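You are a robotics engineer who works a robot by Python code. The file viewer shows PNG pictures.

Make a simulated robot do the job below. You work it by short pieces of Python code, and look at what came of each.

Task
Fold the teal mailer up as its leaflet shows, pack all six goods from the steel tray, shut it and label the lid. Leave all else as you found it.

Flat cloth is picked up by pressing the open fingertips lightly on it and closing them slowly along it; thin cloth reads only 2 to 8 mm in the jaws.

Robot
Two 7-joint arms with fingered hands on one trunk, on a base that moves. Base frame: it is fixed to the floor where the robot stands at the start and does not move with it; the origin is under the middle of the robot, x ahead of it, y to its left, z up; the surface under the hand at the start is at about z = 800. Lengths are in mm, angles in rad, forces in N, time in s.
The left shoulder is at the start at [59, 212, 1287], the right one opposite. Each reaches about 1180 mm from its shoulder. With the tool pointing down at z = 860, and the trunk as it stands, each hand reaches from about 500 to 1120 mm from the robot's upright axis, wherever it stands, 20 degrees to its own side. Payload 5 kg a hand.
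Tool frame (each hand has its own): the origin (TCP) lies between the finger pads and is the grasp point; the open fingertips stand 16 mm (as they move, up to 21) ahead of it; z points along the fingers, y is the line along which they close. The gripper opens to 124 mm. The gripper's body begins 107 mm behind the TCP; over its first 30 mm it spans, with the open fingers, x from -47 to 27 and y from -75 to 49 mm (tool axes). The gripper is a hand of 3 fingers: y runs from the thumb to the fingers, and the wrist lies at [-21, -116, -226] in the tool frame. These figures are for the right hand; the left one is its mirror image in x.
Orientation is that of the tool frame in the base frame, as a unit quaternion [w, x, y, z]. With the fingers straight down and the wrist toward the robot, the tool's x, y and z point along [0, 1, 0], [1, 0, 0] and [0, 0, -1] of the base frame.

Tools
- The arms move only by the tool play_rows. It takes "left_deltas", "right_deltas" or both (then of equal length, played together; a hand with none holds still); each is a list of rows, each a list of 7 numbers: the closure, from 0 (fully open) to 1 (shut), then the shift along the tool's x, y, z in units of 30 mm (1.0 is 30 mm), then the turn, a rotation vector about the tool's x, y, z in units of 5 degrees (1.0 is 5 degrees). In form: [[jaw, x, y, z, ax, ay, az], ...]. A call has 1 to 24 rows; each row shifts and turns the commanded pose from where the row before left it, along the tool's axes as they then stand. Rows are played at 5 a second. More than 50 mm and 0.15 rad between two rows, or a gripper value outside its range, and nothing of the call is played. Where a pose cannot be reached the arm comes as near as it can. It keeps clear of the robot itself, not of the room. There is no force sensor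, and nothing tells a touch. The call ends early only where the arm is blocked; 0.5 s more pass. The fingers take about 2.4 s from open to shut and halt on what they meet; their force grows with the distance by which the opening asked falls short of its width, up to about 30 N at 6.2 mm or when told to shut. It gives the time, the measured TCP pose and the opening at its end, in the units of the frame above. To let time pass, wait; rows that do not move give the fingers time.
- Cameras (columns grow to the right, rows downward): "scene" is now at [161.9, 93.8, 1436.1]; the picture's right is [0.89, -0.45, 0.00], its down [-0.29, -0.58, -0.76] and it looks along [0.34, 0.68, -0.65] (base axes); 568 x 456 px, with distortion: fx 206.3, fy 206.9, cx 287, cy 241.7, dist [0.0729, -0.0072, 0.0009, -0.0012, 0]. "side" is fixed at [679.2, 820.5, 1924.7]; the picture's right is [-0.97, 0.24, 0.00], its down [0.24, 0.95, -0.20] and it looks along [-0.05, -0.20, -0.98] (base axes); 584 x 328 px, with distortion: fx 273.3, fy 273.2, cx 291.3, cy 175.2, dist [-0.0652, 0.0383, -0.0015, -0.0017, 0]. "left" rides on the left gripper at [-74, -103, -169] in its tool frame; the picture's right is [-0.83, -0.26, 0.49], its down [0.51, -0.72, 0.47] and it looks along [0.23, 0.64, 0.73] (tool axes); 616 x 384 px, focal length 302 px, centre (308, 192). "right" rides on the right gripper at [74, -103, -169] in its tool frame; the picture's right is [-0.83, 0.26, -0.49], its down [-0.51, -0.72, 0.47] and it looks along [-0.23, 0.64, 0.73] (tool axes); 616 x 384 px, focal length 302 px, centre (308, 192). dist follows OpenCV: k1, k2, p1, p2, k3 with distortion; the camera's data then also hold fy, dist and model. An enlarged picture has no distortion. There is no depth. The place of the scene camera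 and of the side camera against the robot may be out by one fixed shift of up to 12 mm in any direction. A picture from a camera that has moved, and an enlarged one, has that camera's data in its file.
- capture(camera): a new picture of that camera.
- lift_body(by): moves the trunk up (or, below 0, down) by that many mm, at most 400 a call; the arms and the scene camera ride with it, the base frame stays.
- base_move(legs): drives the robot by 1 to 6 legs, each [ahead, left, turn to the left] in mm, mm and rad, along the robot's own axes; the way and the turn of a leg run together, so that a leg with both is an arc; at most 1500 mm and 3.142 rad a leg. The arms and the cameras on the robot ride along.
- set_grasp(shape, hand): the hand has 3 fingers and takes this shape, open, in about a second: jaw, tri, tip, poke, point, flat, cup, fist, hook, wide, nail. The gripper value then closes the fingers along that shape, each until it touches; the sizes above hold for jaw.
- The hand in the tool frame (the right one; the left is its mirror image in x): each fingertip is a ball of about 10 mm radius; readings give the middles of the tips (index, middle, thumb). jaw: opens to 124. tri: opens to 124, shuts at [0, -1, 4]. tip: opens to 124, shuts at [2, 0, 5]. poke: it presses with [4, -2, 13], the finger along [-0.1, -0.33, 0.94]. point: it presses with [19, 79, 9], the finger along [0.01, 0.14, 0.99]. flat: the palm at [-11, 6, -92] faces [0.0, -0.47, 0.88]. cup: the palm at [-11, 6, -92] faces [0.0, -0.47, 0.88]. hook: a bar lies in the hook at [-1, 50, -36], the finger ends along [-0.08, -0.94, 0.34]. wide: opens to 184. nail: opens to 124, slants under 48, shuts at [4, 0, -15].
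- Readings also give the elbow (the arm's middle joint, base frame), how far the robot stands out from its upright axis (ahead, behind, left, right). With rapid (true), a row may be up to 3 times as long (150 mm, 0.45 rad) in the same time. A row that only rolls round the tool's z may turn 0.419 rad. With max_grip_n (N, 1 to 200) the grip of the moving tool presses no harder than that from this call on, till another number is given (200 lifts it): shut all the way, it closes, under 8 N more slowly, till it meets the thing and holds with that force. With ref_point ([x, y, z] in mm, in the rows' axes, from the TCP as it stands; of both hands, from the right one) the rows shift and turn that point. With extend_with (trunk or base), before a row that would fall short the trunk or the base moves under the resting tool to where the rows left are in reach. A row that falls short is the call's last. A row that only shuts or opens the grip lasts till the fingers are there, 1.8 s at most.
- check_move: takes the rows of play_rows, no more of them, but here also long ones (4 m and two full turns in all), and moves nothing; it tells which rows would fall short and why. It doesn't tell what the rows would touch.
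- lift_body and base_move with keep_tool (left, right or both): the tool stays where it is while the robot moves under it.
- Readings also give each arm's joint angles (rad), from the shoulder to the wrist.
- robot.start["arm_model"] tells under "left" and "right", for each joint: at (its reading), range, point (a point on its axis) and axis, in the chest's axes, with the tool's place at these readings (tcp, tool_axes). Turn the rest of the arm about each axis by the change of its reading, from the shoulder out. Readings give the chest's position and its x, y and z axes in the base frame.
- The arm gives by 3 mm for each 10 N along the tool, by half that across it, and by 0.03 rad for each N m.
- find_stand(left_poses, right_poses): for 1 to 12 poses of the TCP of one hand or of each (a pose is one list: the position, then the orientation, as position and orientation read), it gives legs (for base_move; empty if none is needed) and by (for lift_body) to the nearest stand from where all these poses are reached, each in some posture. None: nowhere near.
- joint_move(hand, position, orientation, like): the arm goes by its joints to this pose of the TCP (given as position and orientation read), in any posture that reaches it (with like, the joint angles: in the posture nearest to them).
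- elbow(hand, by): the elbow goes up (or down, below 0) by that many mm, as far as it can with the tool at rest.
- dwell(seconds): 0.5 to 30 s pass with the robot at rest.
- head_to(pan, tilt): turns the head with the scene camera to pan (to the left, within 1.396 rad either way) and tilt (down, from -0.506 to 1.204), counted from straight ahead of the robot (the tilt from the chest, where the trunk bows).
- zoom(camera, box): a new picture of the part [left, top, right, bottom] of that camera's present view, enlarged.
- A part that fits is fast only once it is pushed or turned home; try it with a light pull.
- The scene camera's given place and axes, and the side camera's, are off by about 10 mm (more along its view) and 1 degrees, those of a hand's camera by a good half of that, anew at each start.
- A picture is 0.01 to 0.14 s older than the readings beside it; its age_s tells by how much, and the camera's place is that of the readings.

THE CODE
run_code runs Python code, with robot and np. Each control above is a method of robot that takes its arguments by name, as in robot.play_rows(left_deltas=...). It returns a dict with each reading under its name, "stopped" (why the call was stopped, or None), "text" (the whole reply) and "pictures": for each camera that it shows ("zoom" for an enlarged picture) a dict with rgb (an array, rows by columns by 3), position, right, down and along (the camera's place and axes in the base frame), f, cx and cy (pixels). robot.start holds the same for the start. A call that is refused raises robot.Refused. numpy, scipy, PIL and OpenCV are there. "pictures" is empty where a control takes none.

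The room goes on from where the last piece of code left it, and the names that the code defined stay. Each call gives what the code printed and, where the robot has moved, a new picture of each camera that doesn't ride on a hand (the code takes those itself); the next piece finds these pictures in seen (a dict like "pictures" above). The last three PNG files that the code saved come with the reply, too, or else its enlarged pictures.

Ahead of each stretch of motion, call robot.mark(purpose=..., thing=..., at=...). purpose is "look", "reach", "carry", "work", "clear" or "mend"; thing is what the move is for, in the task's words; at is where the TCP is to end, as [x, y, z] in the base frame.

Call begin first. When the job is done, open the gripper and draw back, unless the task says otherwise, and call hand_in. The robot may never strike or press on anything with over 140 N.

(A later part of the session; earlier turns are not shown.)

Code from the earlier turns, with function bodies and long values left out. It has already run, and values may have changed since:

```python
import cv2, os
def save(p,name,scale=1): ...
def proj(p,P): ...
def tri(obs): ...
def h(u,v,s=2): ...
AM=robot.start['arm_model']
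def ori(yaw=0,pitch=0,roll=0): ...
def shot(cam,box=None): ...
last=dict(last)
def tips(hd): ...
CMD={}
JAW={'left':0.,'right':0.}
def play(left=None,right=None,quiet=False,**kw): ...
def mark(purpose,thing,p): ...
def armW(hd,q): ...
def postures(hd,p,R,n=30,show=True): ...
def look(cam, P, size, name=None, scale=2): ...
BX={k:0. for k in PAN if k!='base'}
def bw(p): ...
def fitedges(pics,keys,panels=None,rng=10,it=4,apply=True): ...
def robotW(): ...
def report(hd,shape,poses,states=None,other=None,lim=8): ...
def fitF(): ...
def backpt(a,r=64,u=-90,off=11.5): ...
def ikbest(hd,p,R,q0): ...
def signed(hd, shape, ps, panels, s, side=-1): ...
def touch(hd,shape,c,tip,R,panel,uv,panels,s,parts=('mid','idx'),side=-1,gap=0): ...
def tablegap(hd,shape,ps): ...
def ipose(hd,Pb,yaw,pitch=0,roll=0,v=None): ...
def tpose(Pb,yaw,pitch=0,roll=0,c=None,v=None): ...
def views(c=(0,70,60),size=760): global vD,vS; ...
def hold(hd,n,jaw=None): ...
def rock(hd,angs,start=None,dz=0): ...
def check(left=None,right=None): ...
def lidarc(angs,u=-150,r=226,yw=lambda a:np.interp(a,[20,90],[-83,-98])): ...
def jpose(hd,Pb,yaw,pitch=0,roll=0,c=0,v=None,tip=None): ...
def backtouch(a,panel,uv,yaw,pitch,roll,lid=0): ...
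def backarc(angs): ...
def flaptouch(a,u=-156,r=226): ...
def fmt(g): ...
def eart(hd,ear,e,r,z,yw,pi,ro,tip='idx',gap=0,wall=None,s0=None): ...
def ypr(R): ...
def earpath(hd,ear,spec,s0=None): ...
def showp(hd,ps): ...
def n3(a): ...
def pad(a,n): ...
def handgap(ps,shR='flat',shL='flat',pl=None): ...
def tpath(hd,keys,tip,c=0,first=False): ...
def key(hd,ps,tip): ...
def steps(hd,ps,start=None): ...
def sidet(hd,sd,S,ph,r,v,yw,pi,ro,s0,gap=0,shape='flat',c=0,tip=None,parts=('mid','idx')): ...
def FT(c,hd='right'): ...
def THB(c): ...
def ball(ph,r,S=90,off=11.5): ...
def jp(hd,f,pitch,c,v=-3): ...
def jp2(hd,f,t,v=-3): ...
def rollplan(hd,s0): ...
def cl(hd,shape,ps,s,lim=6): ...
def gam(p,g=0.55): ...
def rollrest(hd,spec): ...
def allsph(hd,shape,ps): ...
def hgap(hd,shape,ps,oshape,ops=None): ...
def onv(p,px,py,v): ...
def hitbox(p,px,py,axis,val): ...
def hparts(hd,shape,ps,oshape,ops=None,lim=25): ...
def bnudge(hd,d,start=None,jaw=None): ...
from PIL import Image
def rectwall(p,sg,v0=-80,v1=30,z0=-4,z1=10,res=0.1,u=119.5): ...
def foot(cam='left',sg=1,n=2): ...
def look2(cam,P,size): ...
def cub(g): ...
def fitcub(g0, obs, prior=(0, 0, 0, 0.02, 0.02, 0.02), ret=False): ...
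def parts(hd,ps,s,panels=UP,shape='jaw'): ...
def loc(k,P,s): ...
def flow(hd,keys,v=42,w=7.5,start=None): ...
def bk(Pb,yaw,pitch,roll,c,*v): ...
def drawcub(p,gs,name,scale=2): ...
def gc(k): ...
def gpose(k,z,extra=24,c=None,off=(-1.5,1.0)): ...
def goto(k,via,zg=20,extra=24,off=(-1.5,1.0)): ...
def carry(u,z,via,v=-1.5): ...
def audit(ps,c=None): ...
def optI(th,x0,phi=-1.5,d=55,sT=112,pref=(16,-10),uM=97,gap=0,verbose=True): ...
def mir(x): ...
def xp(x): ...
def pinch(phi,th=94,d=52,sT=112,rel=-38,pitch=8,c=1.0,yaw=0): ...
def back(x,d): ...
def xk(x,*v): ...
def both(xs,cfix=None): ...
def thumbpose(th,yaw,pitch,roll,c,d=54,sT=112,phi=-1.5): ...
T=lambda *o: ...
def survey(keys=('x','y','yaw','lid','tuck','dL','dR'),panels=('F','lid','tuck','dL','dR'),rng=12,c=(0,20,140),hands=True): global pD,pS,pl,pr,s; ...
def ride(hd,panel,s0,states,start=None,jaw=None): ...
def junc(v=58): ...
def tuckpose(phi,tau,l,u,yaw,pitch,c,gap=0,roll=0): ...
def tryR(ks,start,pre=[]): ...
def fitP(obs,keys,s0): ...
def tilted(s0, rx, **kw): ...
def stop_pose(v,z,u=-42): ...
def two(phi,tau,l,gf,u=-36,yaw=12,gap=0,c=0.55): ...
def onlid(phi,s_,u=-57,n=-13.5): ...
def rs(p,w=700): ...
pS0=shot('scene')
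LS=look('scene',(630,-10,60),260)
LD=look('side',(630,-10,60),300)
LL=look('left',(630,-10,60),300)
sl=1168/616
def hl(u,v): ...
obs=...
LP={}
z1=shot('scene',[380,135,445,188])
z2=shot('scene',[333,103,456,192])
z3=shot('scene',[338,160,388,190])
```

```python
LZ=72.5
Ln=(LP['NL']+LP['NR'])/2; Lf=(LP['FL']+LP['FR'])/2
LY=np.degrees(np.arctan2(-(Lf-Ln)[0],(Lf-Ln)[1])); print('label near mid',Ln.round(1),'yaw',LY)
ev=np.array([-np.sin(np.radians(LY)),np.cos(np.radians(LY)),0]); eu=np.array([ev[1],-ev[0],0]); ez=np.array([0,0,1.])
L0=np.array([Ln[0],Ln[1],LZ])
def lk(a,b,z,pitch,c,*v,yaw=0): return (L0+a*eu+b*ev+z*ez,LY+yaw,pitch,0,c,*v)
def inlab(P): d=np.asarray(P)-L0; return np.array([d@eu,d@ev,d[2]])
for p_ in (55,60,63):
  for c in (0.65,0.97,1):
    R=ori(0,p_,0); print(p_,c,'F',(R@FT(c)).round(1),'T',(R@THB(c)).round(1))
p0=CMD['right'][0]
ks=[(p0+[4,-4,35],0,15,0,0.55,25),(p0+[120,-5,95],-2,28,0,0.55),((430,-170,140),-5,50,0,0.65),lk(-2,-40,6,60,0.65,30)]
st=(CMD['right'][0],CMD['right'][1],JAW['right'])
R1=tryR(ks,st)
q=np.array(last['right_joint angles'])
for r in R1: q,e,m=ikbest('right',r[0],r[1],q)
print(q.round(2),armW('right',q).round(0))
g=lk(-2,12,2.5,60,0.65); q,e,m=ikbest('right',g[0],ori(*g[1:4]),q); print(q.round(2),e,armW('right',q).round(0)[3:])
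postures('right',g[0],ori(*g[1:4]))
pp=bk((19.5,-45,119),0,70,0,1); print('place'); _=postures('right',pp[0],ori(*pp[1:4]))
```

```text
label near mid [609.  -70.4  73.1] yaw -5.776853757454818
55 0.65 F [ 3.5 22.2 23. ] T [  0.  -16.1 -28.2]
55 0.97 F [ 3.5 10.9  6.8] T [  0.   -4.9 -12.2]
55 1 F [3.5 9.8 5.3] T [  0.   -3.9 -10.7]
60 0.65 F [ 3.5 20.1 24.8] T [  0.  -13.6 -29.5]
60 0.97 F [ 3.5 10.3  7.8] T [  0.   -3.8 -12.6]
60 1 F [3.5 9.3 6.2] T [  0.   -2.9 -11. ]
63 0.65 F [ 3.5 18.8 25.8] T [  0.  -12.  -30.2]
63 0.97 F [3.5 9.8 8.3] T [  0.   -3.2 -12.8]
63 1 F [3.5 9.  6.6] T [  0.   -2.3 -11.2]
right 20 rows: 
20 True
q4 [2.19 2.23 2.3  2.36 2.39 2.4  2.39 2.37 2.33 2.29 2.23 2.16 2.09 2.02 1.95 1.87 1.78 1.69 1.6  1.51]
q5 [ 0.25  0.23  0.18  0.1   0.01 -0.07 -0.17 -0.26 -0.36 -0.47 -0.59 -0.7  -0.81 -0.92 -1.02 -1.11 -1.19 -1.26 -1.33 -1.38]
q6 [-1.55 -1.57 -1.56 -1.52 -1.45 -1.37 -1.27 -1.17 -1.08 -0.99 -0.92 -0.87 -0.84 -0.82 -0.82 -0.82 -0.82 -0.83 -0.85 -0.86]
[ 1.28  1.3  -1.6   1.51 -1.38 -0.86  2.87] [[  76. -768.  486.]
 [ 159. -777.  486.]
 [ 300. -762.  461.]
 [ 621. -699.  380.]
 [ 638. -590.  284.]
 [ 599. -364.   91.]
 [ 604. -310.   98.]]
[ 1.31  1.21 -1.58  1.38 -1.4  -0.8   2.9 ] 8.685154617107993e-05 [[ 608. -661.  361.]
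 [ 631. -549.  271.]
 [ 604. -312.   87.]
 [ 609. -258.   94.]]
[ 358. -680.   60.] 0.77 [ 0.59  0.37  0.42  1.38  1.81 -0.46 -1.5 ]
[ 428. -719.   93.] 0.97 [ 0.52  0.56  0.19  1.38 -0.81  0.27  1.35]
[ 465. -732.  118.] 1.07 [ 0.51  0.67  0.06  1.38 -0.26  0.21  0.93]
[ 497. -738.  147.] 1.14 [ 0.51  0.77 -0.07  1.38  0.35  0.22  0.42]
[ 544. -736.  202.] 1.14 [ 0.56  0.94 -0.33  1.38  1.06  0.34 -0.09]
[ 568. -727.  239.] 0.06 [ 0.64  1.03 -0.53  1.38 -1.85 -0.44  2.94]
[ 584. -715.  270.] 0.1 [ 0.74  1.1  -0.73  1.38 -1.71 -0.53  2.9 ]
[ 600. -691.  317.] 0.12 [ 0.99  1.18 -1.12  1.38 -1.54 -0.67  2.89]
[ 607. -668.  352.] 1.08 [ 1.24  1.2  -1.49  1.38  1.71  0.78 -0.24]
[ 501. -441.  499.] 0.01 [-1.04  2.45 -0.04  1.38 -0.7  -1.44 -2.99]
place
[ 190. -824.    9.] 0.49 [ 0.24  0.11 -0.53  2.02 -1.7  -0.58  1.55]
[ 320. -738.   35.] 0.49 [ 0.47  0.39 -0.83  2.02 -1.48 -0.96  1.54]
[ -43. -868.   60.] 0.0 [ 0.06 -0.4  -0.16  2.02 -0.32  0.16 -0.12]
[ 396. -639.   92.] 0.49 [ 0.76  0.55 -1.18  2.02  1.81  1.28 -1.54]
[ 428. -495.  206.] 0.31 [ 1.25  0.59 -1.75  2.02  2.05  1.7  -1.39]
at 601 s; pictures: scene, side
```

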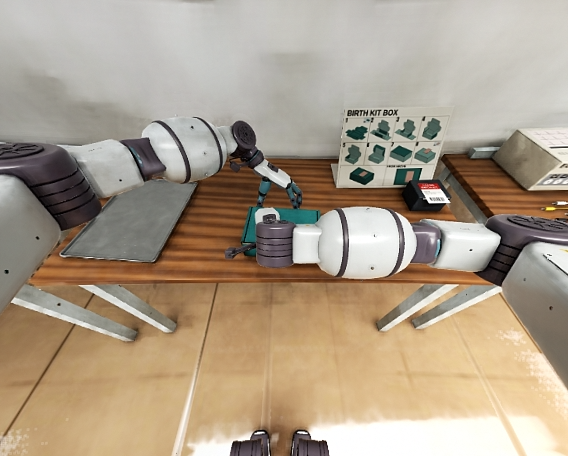

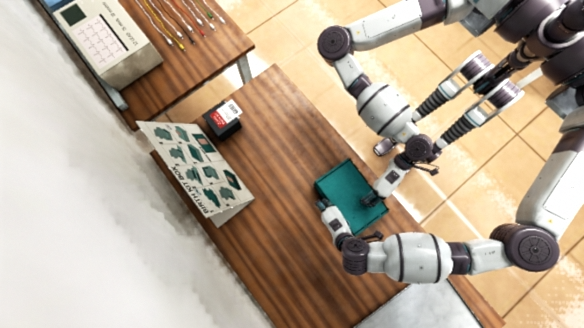

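```python
def simq(hd,rows,q=None,every=3):
    q=np.array(last[hd+'_joint angles']) if q is None else q
    for i,r in enumerate(rows):
        q,e,m=ikbest(hd,r[0],r[1],q)
        if i%every==0 or i==len(rows)-1: print(i,r[0].round(0),ypr(r[1]).round(0),q.round(2),round(e,4),round(m,2),'elb',armW(hd,q)[3].round(0))
    return q
R2=flow('right',[lk(-2,12,2.5,60,0.65)],start=R1[-1])
R3=flow('right',[lk(-2,-15,45,66,1),((480,-140,160),-7,68,0,1),((200,-160,165),-9,70,0,1),bk((19.5,-45,140),0,70,0,1),bk((19.5,-45,119),0,70,0,1,10)],start=(R2[-1][0],R2[-1][1],1))
q=simq('right',R1+R2+R3)
print(check(right=R1+R2+R3))
report('right','jaw',R1+R2+R3,lim=40)
```

```text
0 [ -38. -194.  116.] [ 0. 14.  0.] [ 1.53  0.56 -1.55  2.19  0.25 -1.55  1.5 ] 0.0 0.32 elb [ 423. -419.  305.]
3 [  48. -195.  181.] [-2. 25.  0.] [ 1.56  0.77 -1.55  2.36  0.1  -1.52  1.52] 0.0 0.16 elb [ 501. -472.  341.]
6 [ 172. -193.  182.] [-3. 35.  0.] [ 1.5   1.07 -1.58  2.39 -0.17 -1.27  1.6 ] 0.0 0.12 elb [ 585. -588.  369.]
9 [ 302. -184.  165.] [-4. 43.  0.] [ 1.42  1.31 -1.59  2.29 -0.47 -0.99  1.83] 0.0001 0.23 elb [ 624. -692.  403.]
12 [ 417. -172.  143.] [-5. 49.  0.] [ 1.35  1.42 -1.59  2.09 -0.81 -0.84  2.18] 0.0 0.42 elb [ 633. -738.  422.]
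15 [ 507. -152.  119.] [-5. 55.  0.] [ 1.3   1.41 -1.59  1.87 -1.11 -0.82  2.51] 0.0 0.5 elb [ 633. -739.  416.]
18 [ 582. -122.   89.] [-6. 59.  0.] [ 1.28  1.33 -1.59  1.6  -1.33 -0.85  2.78] 0.0 0.22 elb [ 625. -712.  391.]
21 [608. -58.  75.] [-6. 60. -0.] [ 1.31  1.21 -1.58  1.38 -1.4  -0.8   2.9 ] 0.0 0.1 elb [ 608. -661.  361.]
24 [ 555. -120.  147.] [-6. 67.  0.] [ 1.28  1.35 -1.56  1.69 -1.32 -0.97  2.72] 0.0 0.28 elb [ 627. -716.  396.]
27 [ 429. -146.  162.] [-7. 69.  0.] [ 1.25  1.31 -1.56  1.95 -1.17 -1.13  2.39] 0.0 0.56 elb [ 622. -706.  382.]
30 [ 303. -154.  164.] [-8. 70. -0.] [ 1.22  1.15 -1.57  2.09 -1.1  -1.3   2.12] 0.0 0.43 elb [ 597. -654.  331.]
33 [ 174. -162.  164.] [-9. 70.  0.] [ 1.2   0.92 -1.58  2.14 -1.08 -1.46  1.87] 0.0 0.37 elb [ 541. -588.  264.]
36 [  41. -176.  147.] [-10.  70.  -0.] [ 1.16  0.64 -1.6   2.08 -1.12 -1.59  1.68] 0.0 0.41 elb [ 445. -528.  191.]
39 [  27. -177.  119.] [-10.  70.   0.] [ 1.13  0.6  -1.62  2.02 -1.15 -1.6   1.71] 0.0004 0.4 elb [ 429. -528.  177.]
True
right 40 rows: th-tuck 10@39, th-lid 10@39, th-F 10@39, idx-lid 25@0, mid-lid 25@0, th-table 34@21, wrist-table 36@21
at 603 s; pictures: scene, side
```

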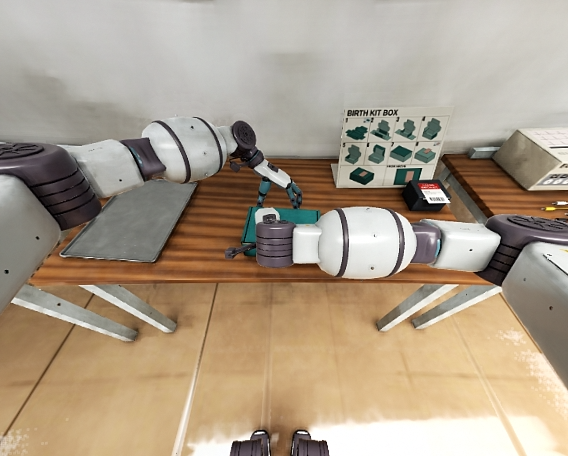

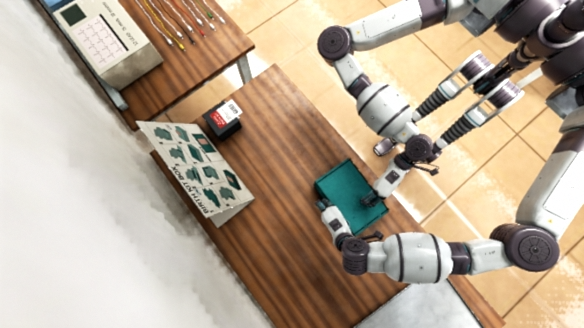

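```python
st=(CMD['right'][0],CMD['right'][1],JAW['right'])
pz=(st[0]+[0,0,-2.5],st[1],st[2])
mark('work','lid of the mailer',pz[0])
play(right=[pz,pz,pz])
ks=[(p0+[4,-4,35],0,15,0,0.55,25),(p0+[120,-5,95],-2,28,0,0.55),((430,-170,140),-5,50,0,0.65),lk(-2,-40,6,60,0.65,30)]
R1=flow('right',ks)
mark('clear','lid of the mailer',R1[2][0])
play(right=R1[:3])
pS=look('scene',bw((0,0,60)),460,'a.png'); pD=look('side',bw((0,0,60)),560,'b.png')
pl=shot('left'); pr=shot('right'); Image.fromarray(np.vstack([pl['rgb'],pr['rgb']])).resize((1232,1536),Image.LANCZOS).save('c.png')
```

```text
right p [ -39.2 -190.3   89.9] ypr [ 0.4 13.2 -0.2] err [ 0.6 -0.   0.8] [ 0.2 -0.2 -0.1] w 55.3 jaw elb [ 419. -421.  292.] q [ 1.5   0.55 -1.57  2.15  0.23 -1.51  1.5 ]
   tips [[-47.4, -152.3, 93.2], [-23.9, -152.2, 94.1], [-38.7, -227.3, 77.1]] tool [[8.0, 37.8, 5.5], [-15.6, 37.9, 4.7], [-0.2, -39.0, 4.0]]
right p [   1.5 -196.5  161.3] ypr [-0.7 20.  -0.4] err [-1.1 -1.5 -0.5] [-0.3 -0.3  0.1] w 55.6 jaw elb [ 457. -438.  327.] q [ 1.56  0.65 -1.54  2.29  0.19 -1.57  1.51]
   tips [[-6.1, -159.0, 169.0], [17.5, -159.5, 169.9], [1.3, -231.8, 144.2]] tool [[8.0, 37.8, 5.5], [-15.6, 37.9, 4.7], [-0.2, -39.0, 4.0]]
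at 612 s; pictures: scene, side, a.png, b.png, c.png
```

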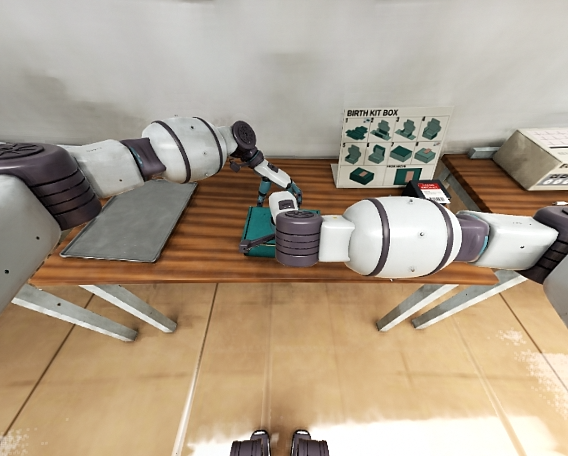

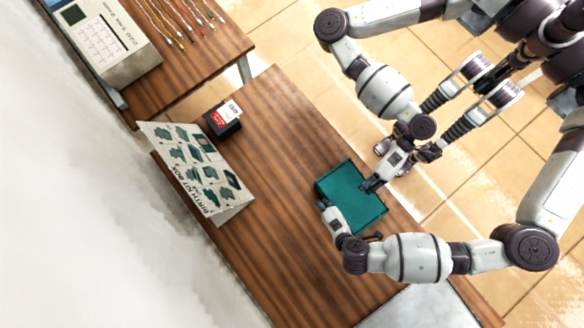

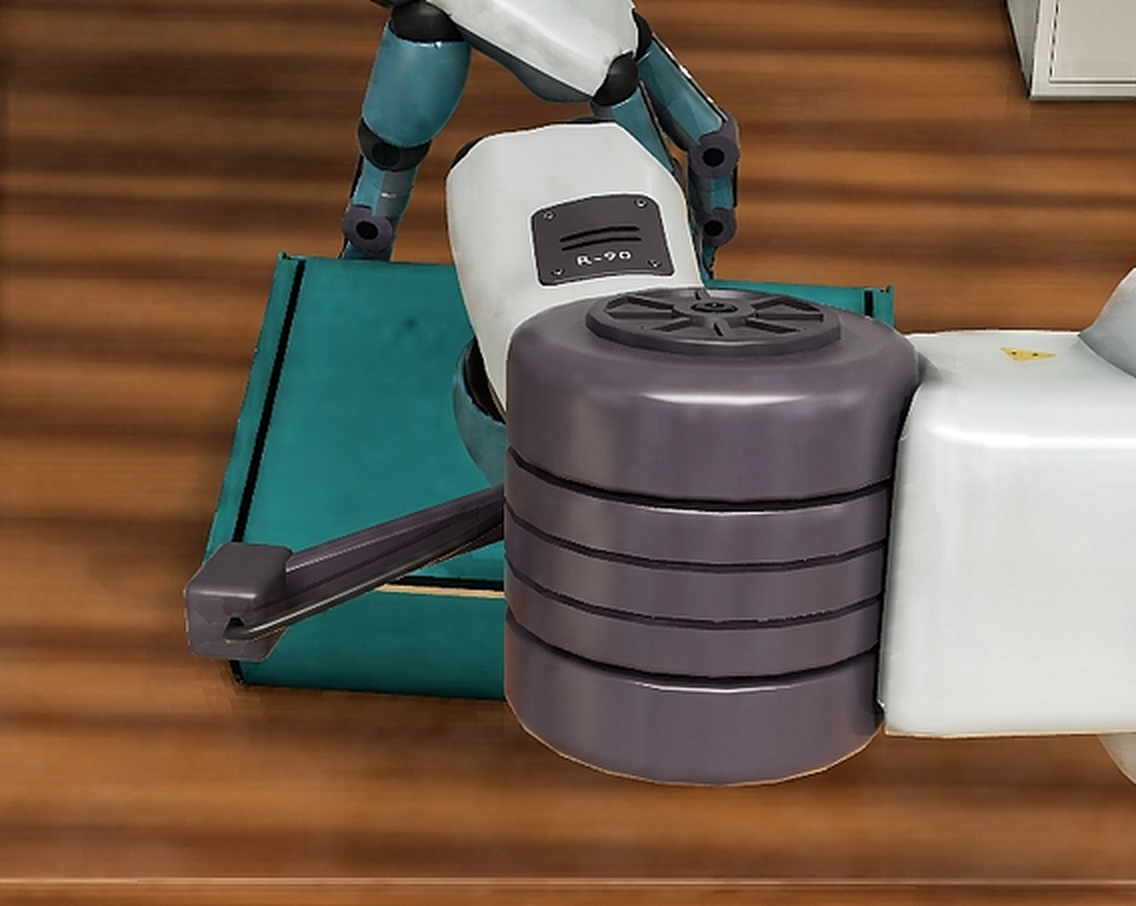

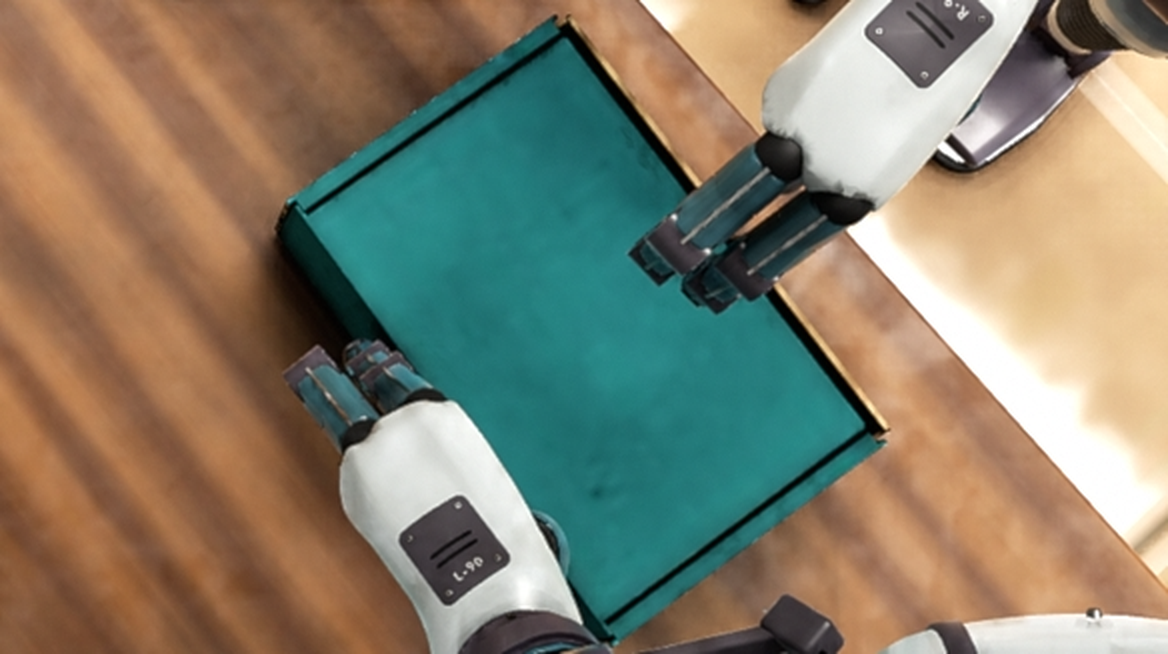

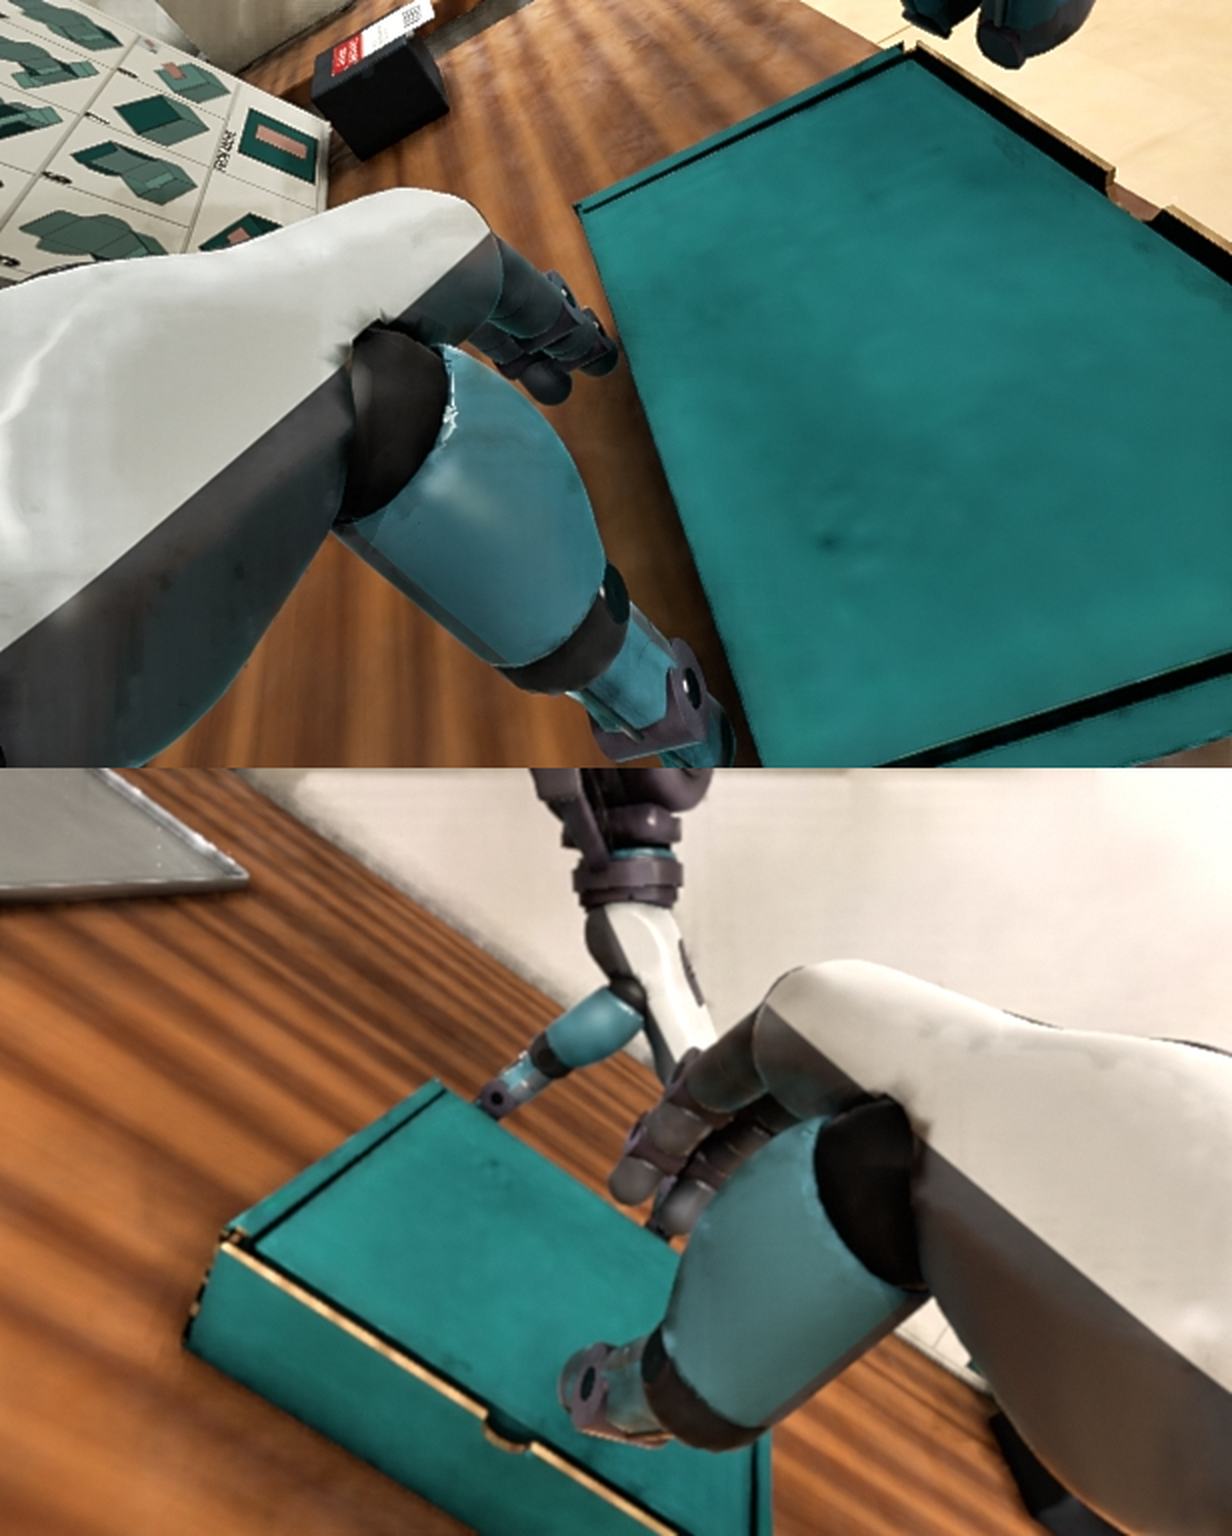

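```python
mark('reach','label',lk(-2,12,2.5,60,0.65)[0])
play(right=R1[3:])
pS=look('scene',(610,-70,70),330,'a.png'); pD=look('side',(610,-70,70),400,'b.png')
pr=shot('right'); save(pr,'c.png',2)
print([inlab(t).round(1) for t in tips('right')])
```

```text
right p [ 602.9 -110.3   80.4] ypr [-5.4 59.9 -0.1] err [-0.1 -0.3  1.9] [-0.1 -0.   0.3] w 44.7 jaw elb [ 622. -699.  380.] q [ 1.3   1.3  -1.62  1.51 -1.39 -0.86  2.87]
   tips [[597.2, -89.4, 105.2], [619.9, -93.0, 105.8], [600.6, -123.9, 51.5]] tool [[7.7, 31.6, 5.0], [-15.3, 31.4, 3.5], [1.0, -31.9, 2.5]]
[array([ -9.9, -20.2,  32.7]), array([ 13.1, -21.4,  33.3]), array([ -3. , -54.1, -21. ])]
at 622 s; pictures: scene, side, a.png, b.png, c.png
```

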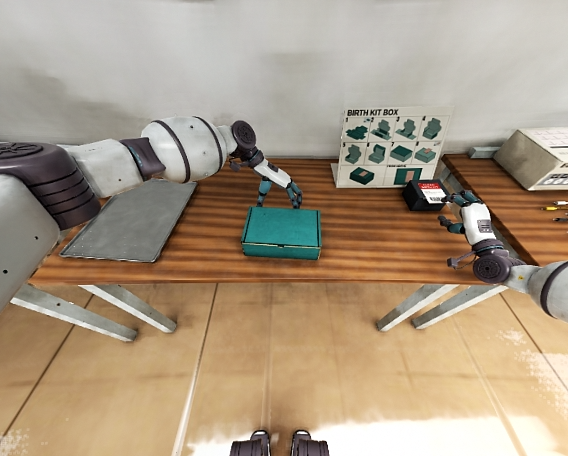

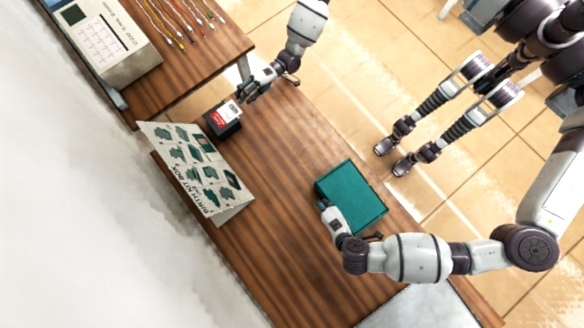

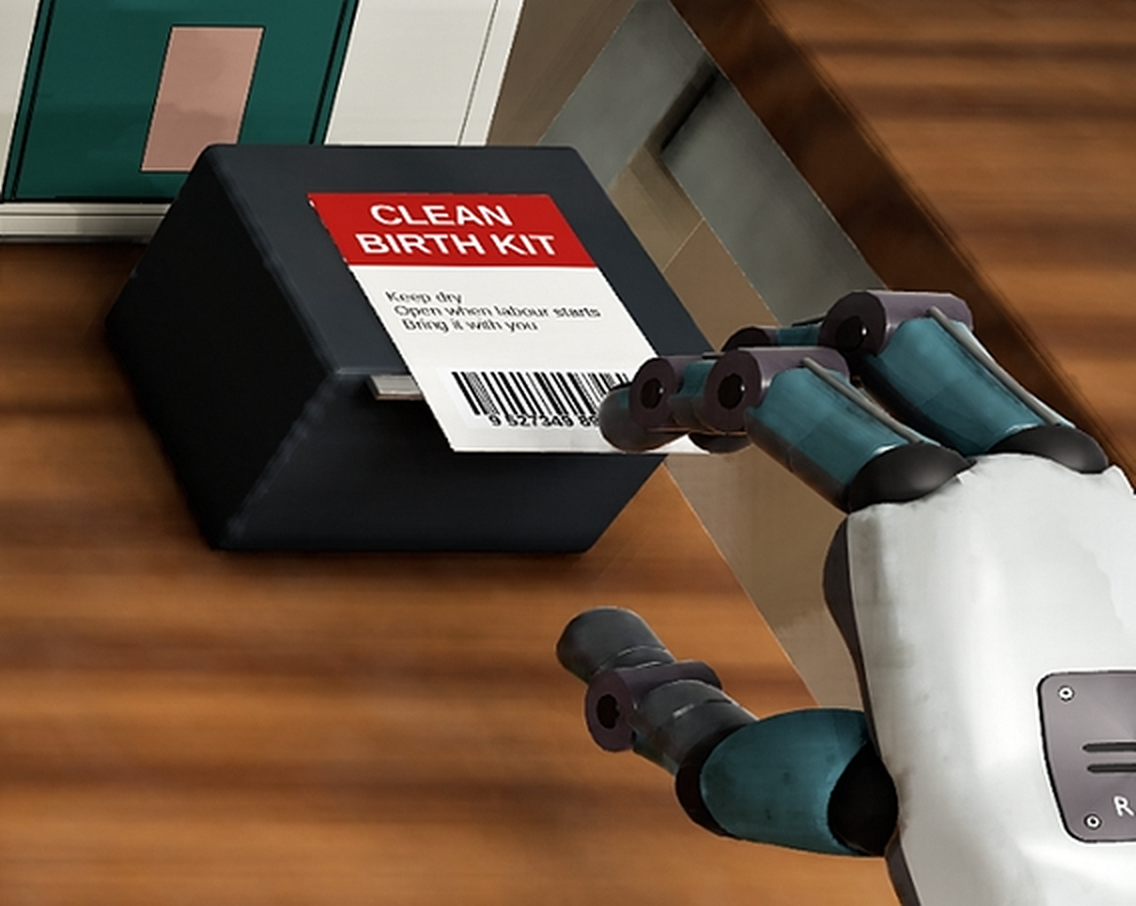

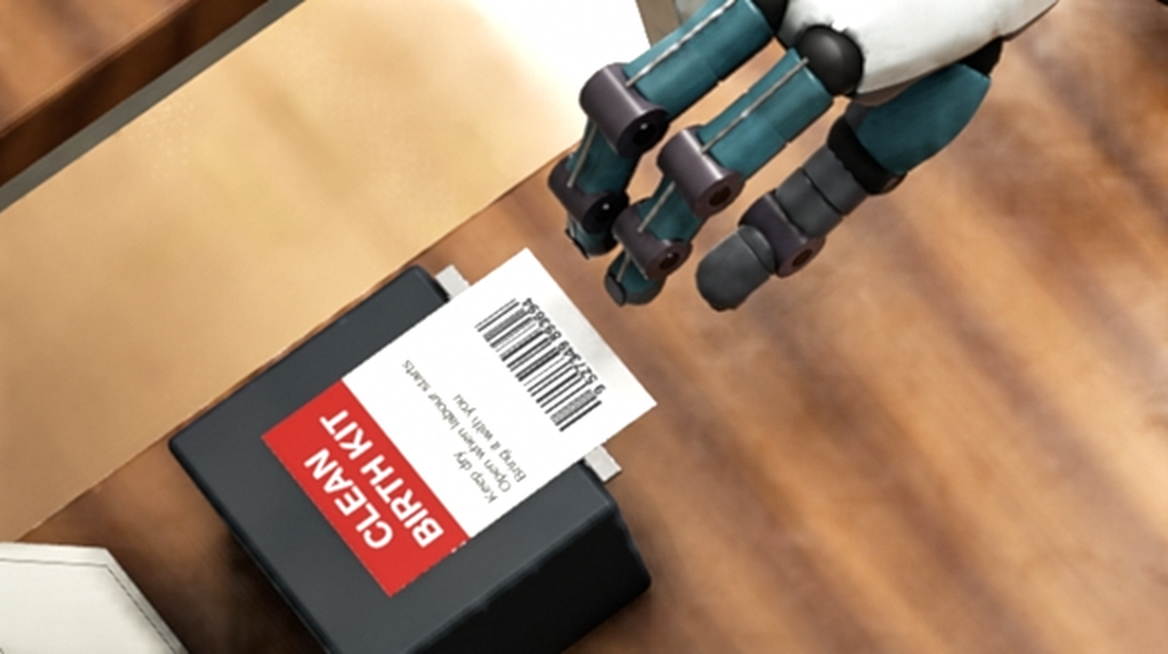

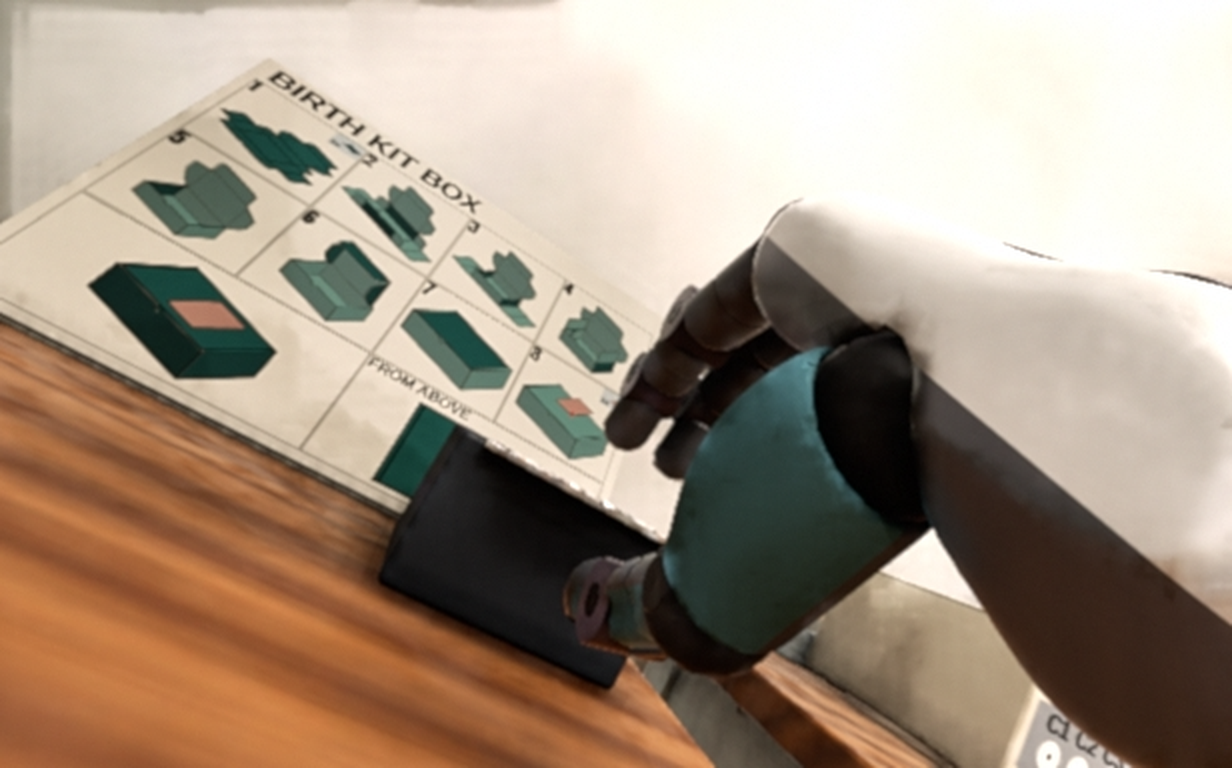

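```python
def marks(p,pts,name=None,scale=2,r=None):
    im=np.array(Image.fromarray(p['rgb']).resize((p['rgb'].shape[1]*scale,p['rgb'].shape[0]*scale),Image.LANCZOS))
    for P in pts:
        x,y=(proj(p,P)[0]+.5)*scale-.5; cv2.drawMarker(im,(int(x),int(y)),(0,255,255),cv2.MARKER_CROSS,9,1)
    for hd in ('left','right'):
      for T_ in tips(hd):
        d=(T_-p['position'])@p['along']
        if d>20:
            x,y=(proj(p,T_)[0]+.5)*scale-.5
            if abs(x)<5000 and abs(y)<5000: cv2.circle(im,(int(x),int(y)),int(10*p['f']*scale/d),(255,0,0),1)
    if name: Image.fromarray(im).save(name)
    return im
LC=[L0+a*eu+b*ev for a,b in((-38,0),(38,0),(38,114),(-38,114))]
zr=look('right',L0+[-10,10,0],190); marks(gam(zr,0.7),LC,'c.png'); print(zr['position'].round(1))
marks(pS,LC,'a.png'); marks(pD,LC,'b.png')
bS=look('scene',bw((0,0,50)),420); bD=look('side',bw((0,0,50)),560)
s=fitedges([bS,bD],['x','y','yaw'],panels=['F','B','spL','spR','SR','SL'],rng=6,apply=False)
```

```text
[ 512.1 -299.2   76.4]
fit {'x': 15.2, 'y': -130.6, 'yaw': -9.6} n [221, 157] med 0.48
at 628 s; pictures: c.png, a.png, b.png
```

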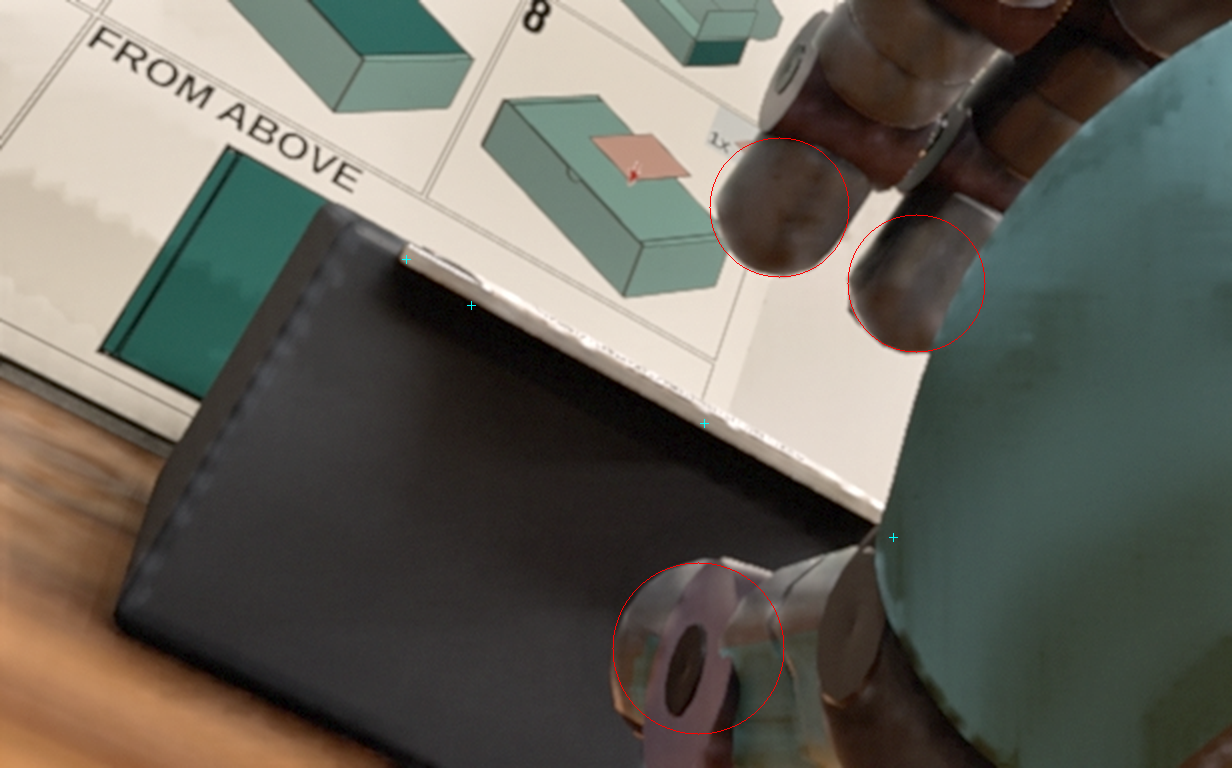

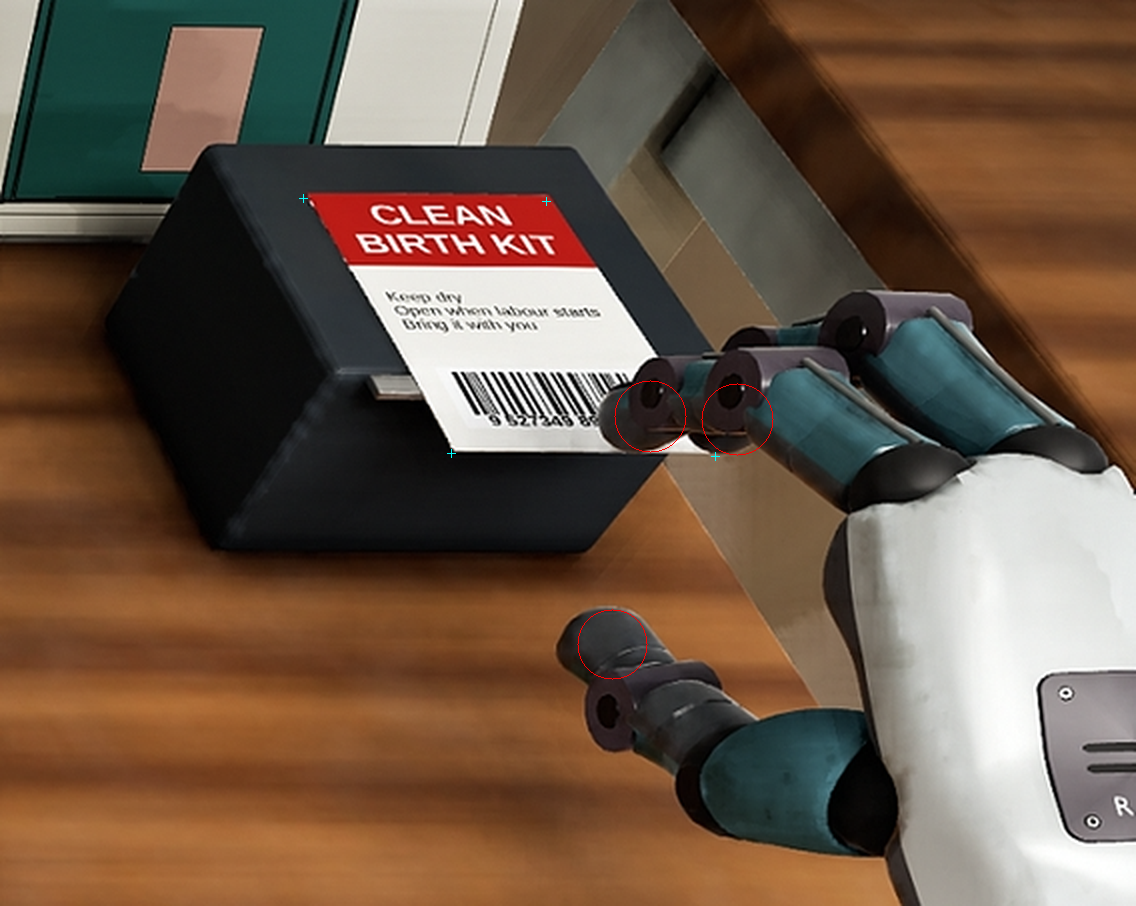

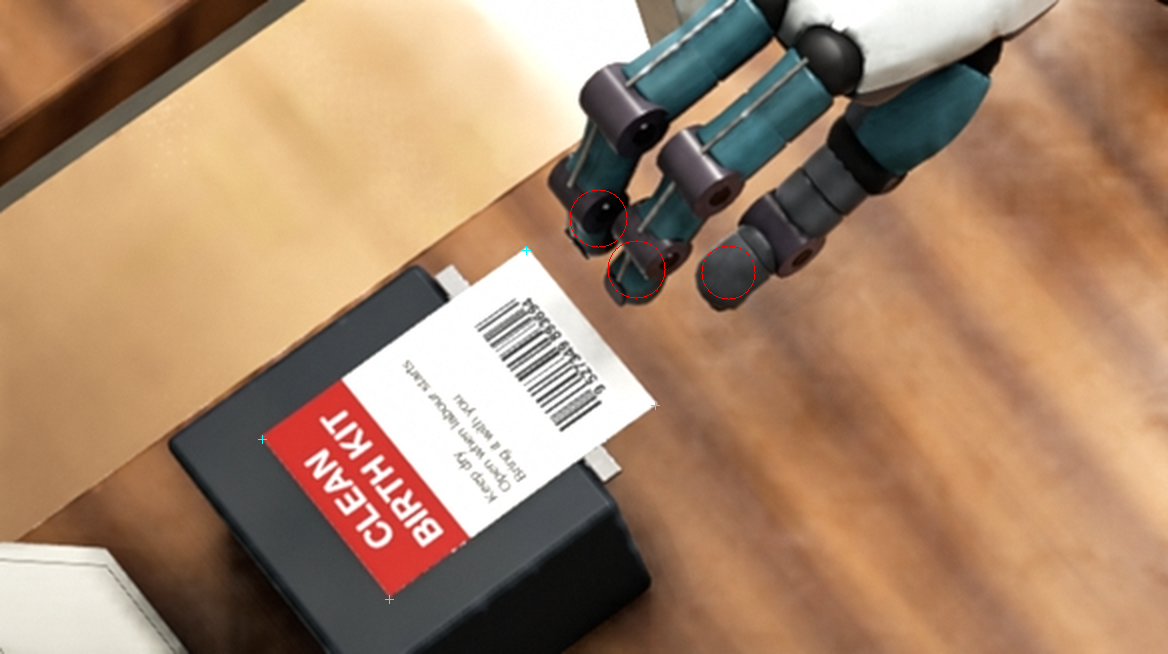

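```python
BX.update(x=s['x'],y=s['y'],yaw=s['yaw'])
L0=np.array([Ln[0]+2,Ln[1]-1.5,74.])
G=lk(-2,12,1.5,60,0.8,18)
R2=flow('right',[lk(-2,-10,2.5,60,0.74,22),G])
mark('reach','label',G[0])
play(right=R2+[(R2[-1][0],R2[-1][1],0.8),(R2[-1][0],R2[-1][1],1.0),(R2[-1][0],R2[-1][1],1.0)],max_grip_n=10)
print([inlab(t).round(1) for t in tips('right')])
pS=look('scene',(610,-50,70),300,'a.png'); pD=look('side',(610,-50,70),360,'b.png')
zr=look('right',L0+[-10,10,0],190); save(gam(zr,0.7),'c.png',2)
```

```text
right p [610.5 -59.2  79.4] ypr [-5.3 60.2 -0.4] err [0.3 0.5 3.9] [ 0.2 -0.2  0.1] w 3.7 jaw elb [ 607. -662.  364.] q [ 1.32  1.21 -1.58  1.38 -1.41 -0.8   2.92]
   tips [[602.1, -50.0, 85.7], [627.4, -51.8, 85.7], [611.0, -61.8, 69.6]] tool [[9.3, 9.6, 4.1], [-16.1, 9.9, 4.7], [-0.7, -9.8, 2.7]]
[array([-11.1,  20.9,  11.7]), array([14.3, 21.6, 11.7]), array([-1. , 10. , -4.4])]
at 637 s; pictures: scene, side, a.png, b.png, c.png
```

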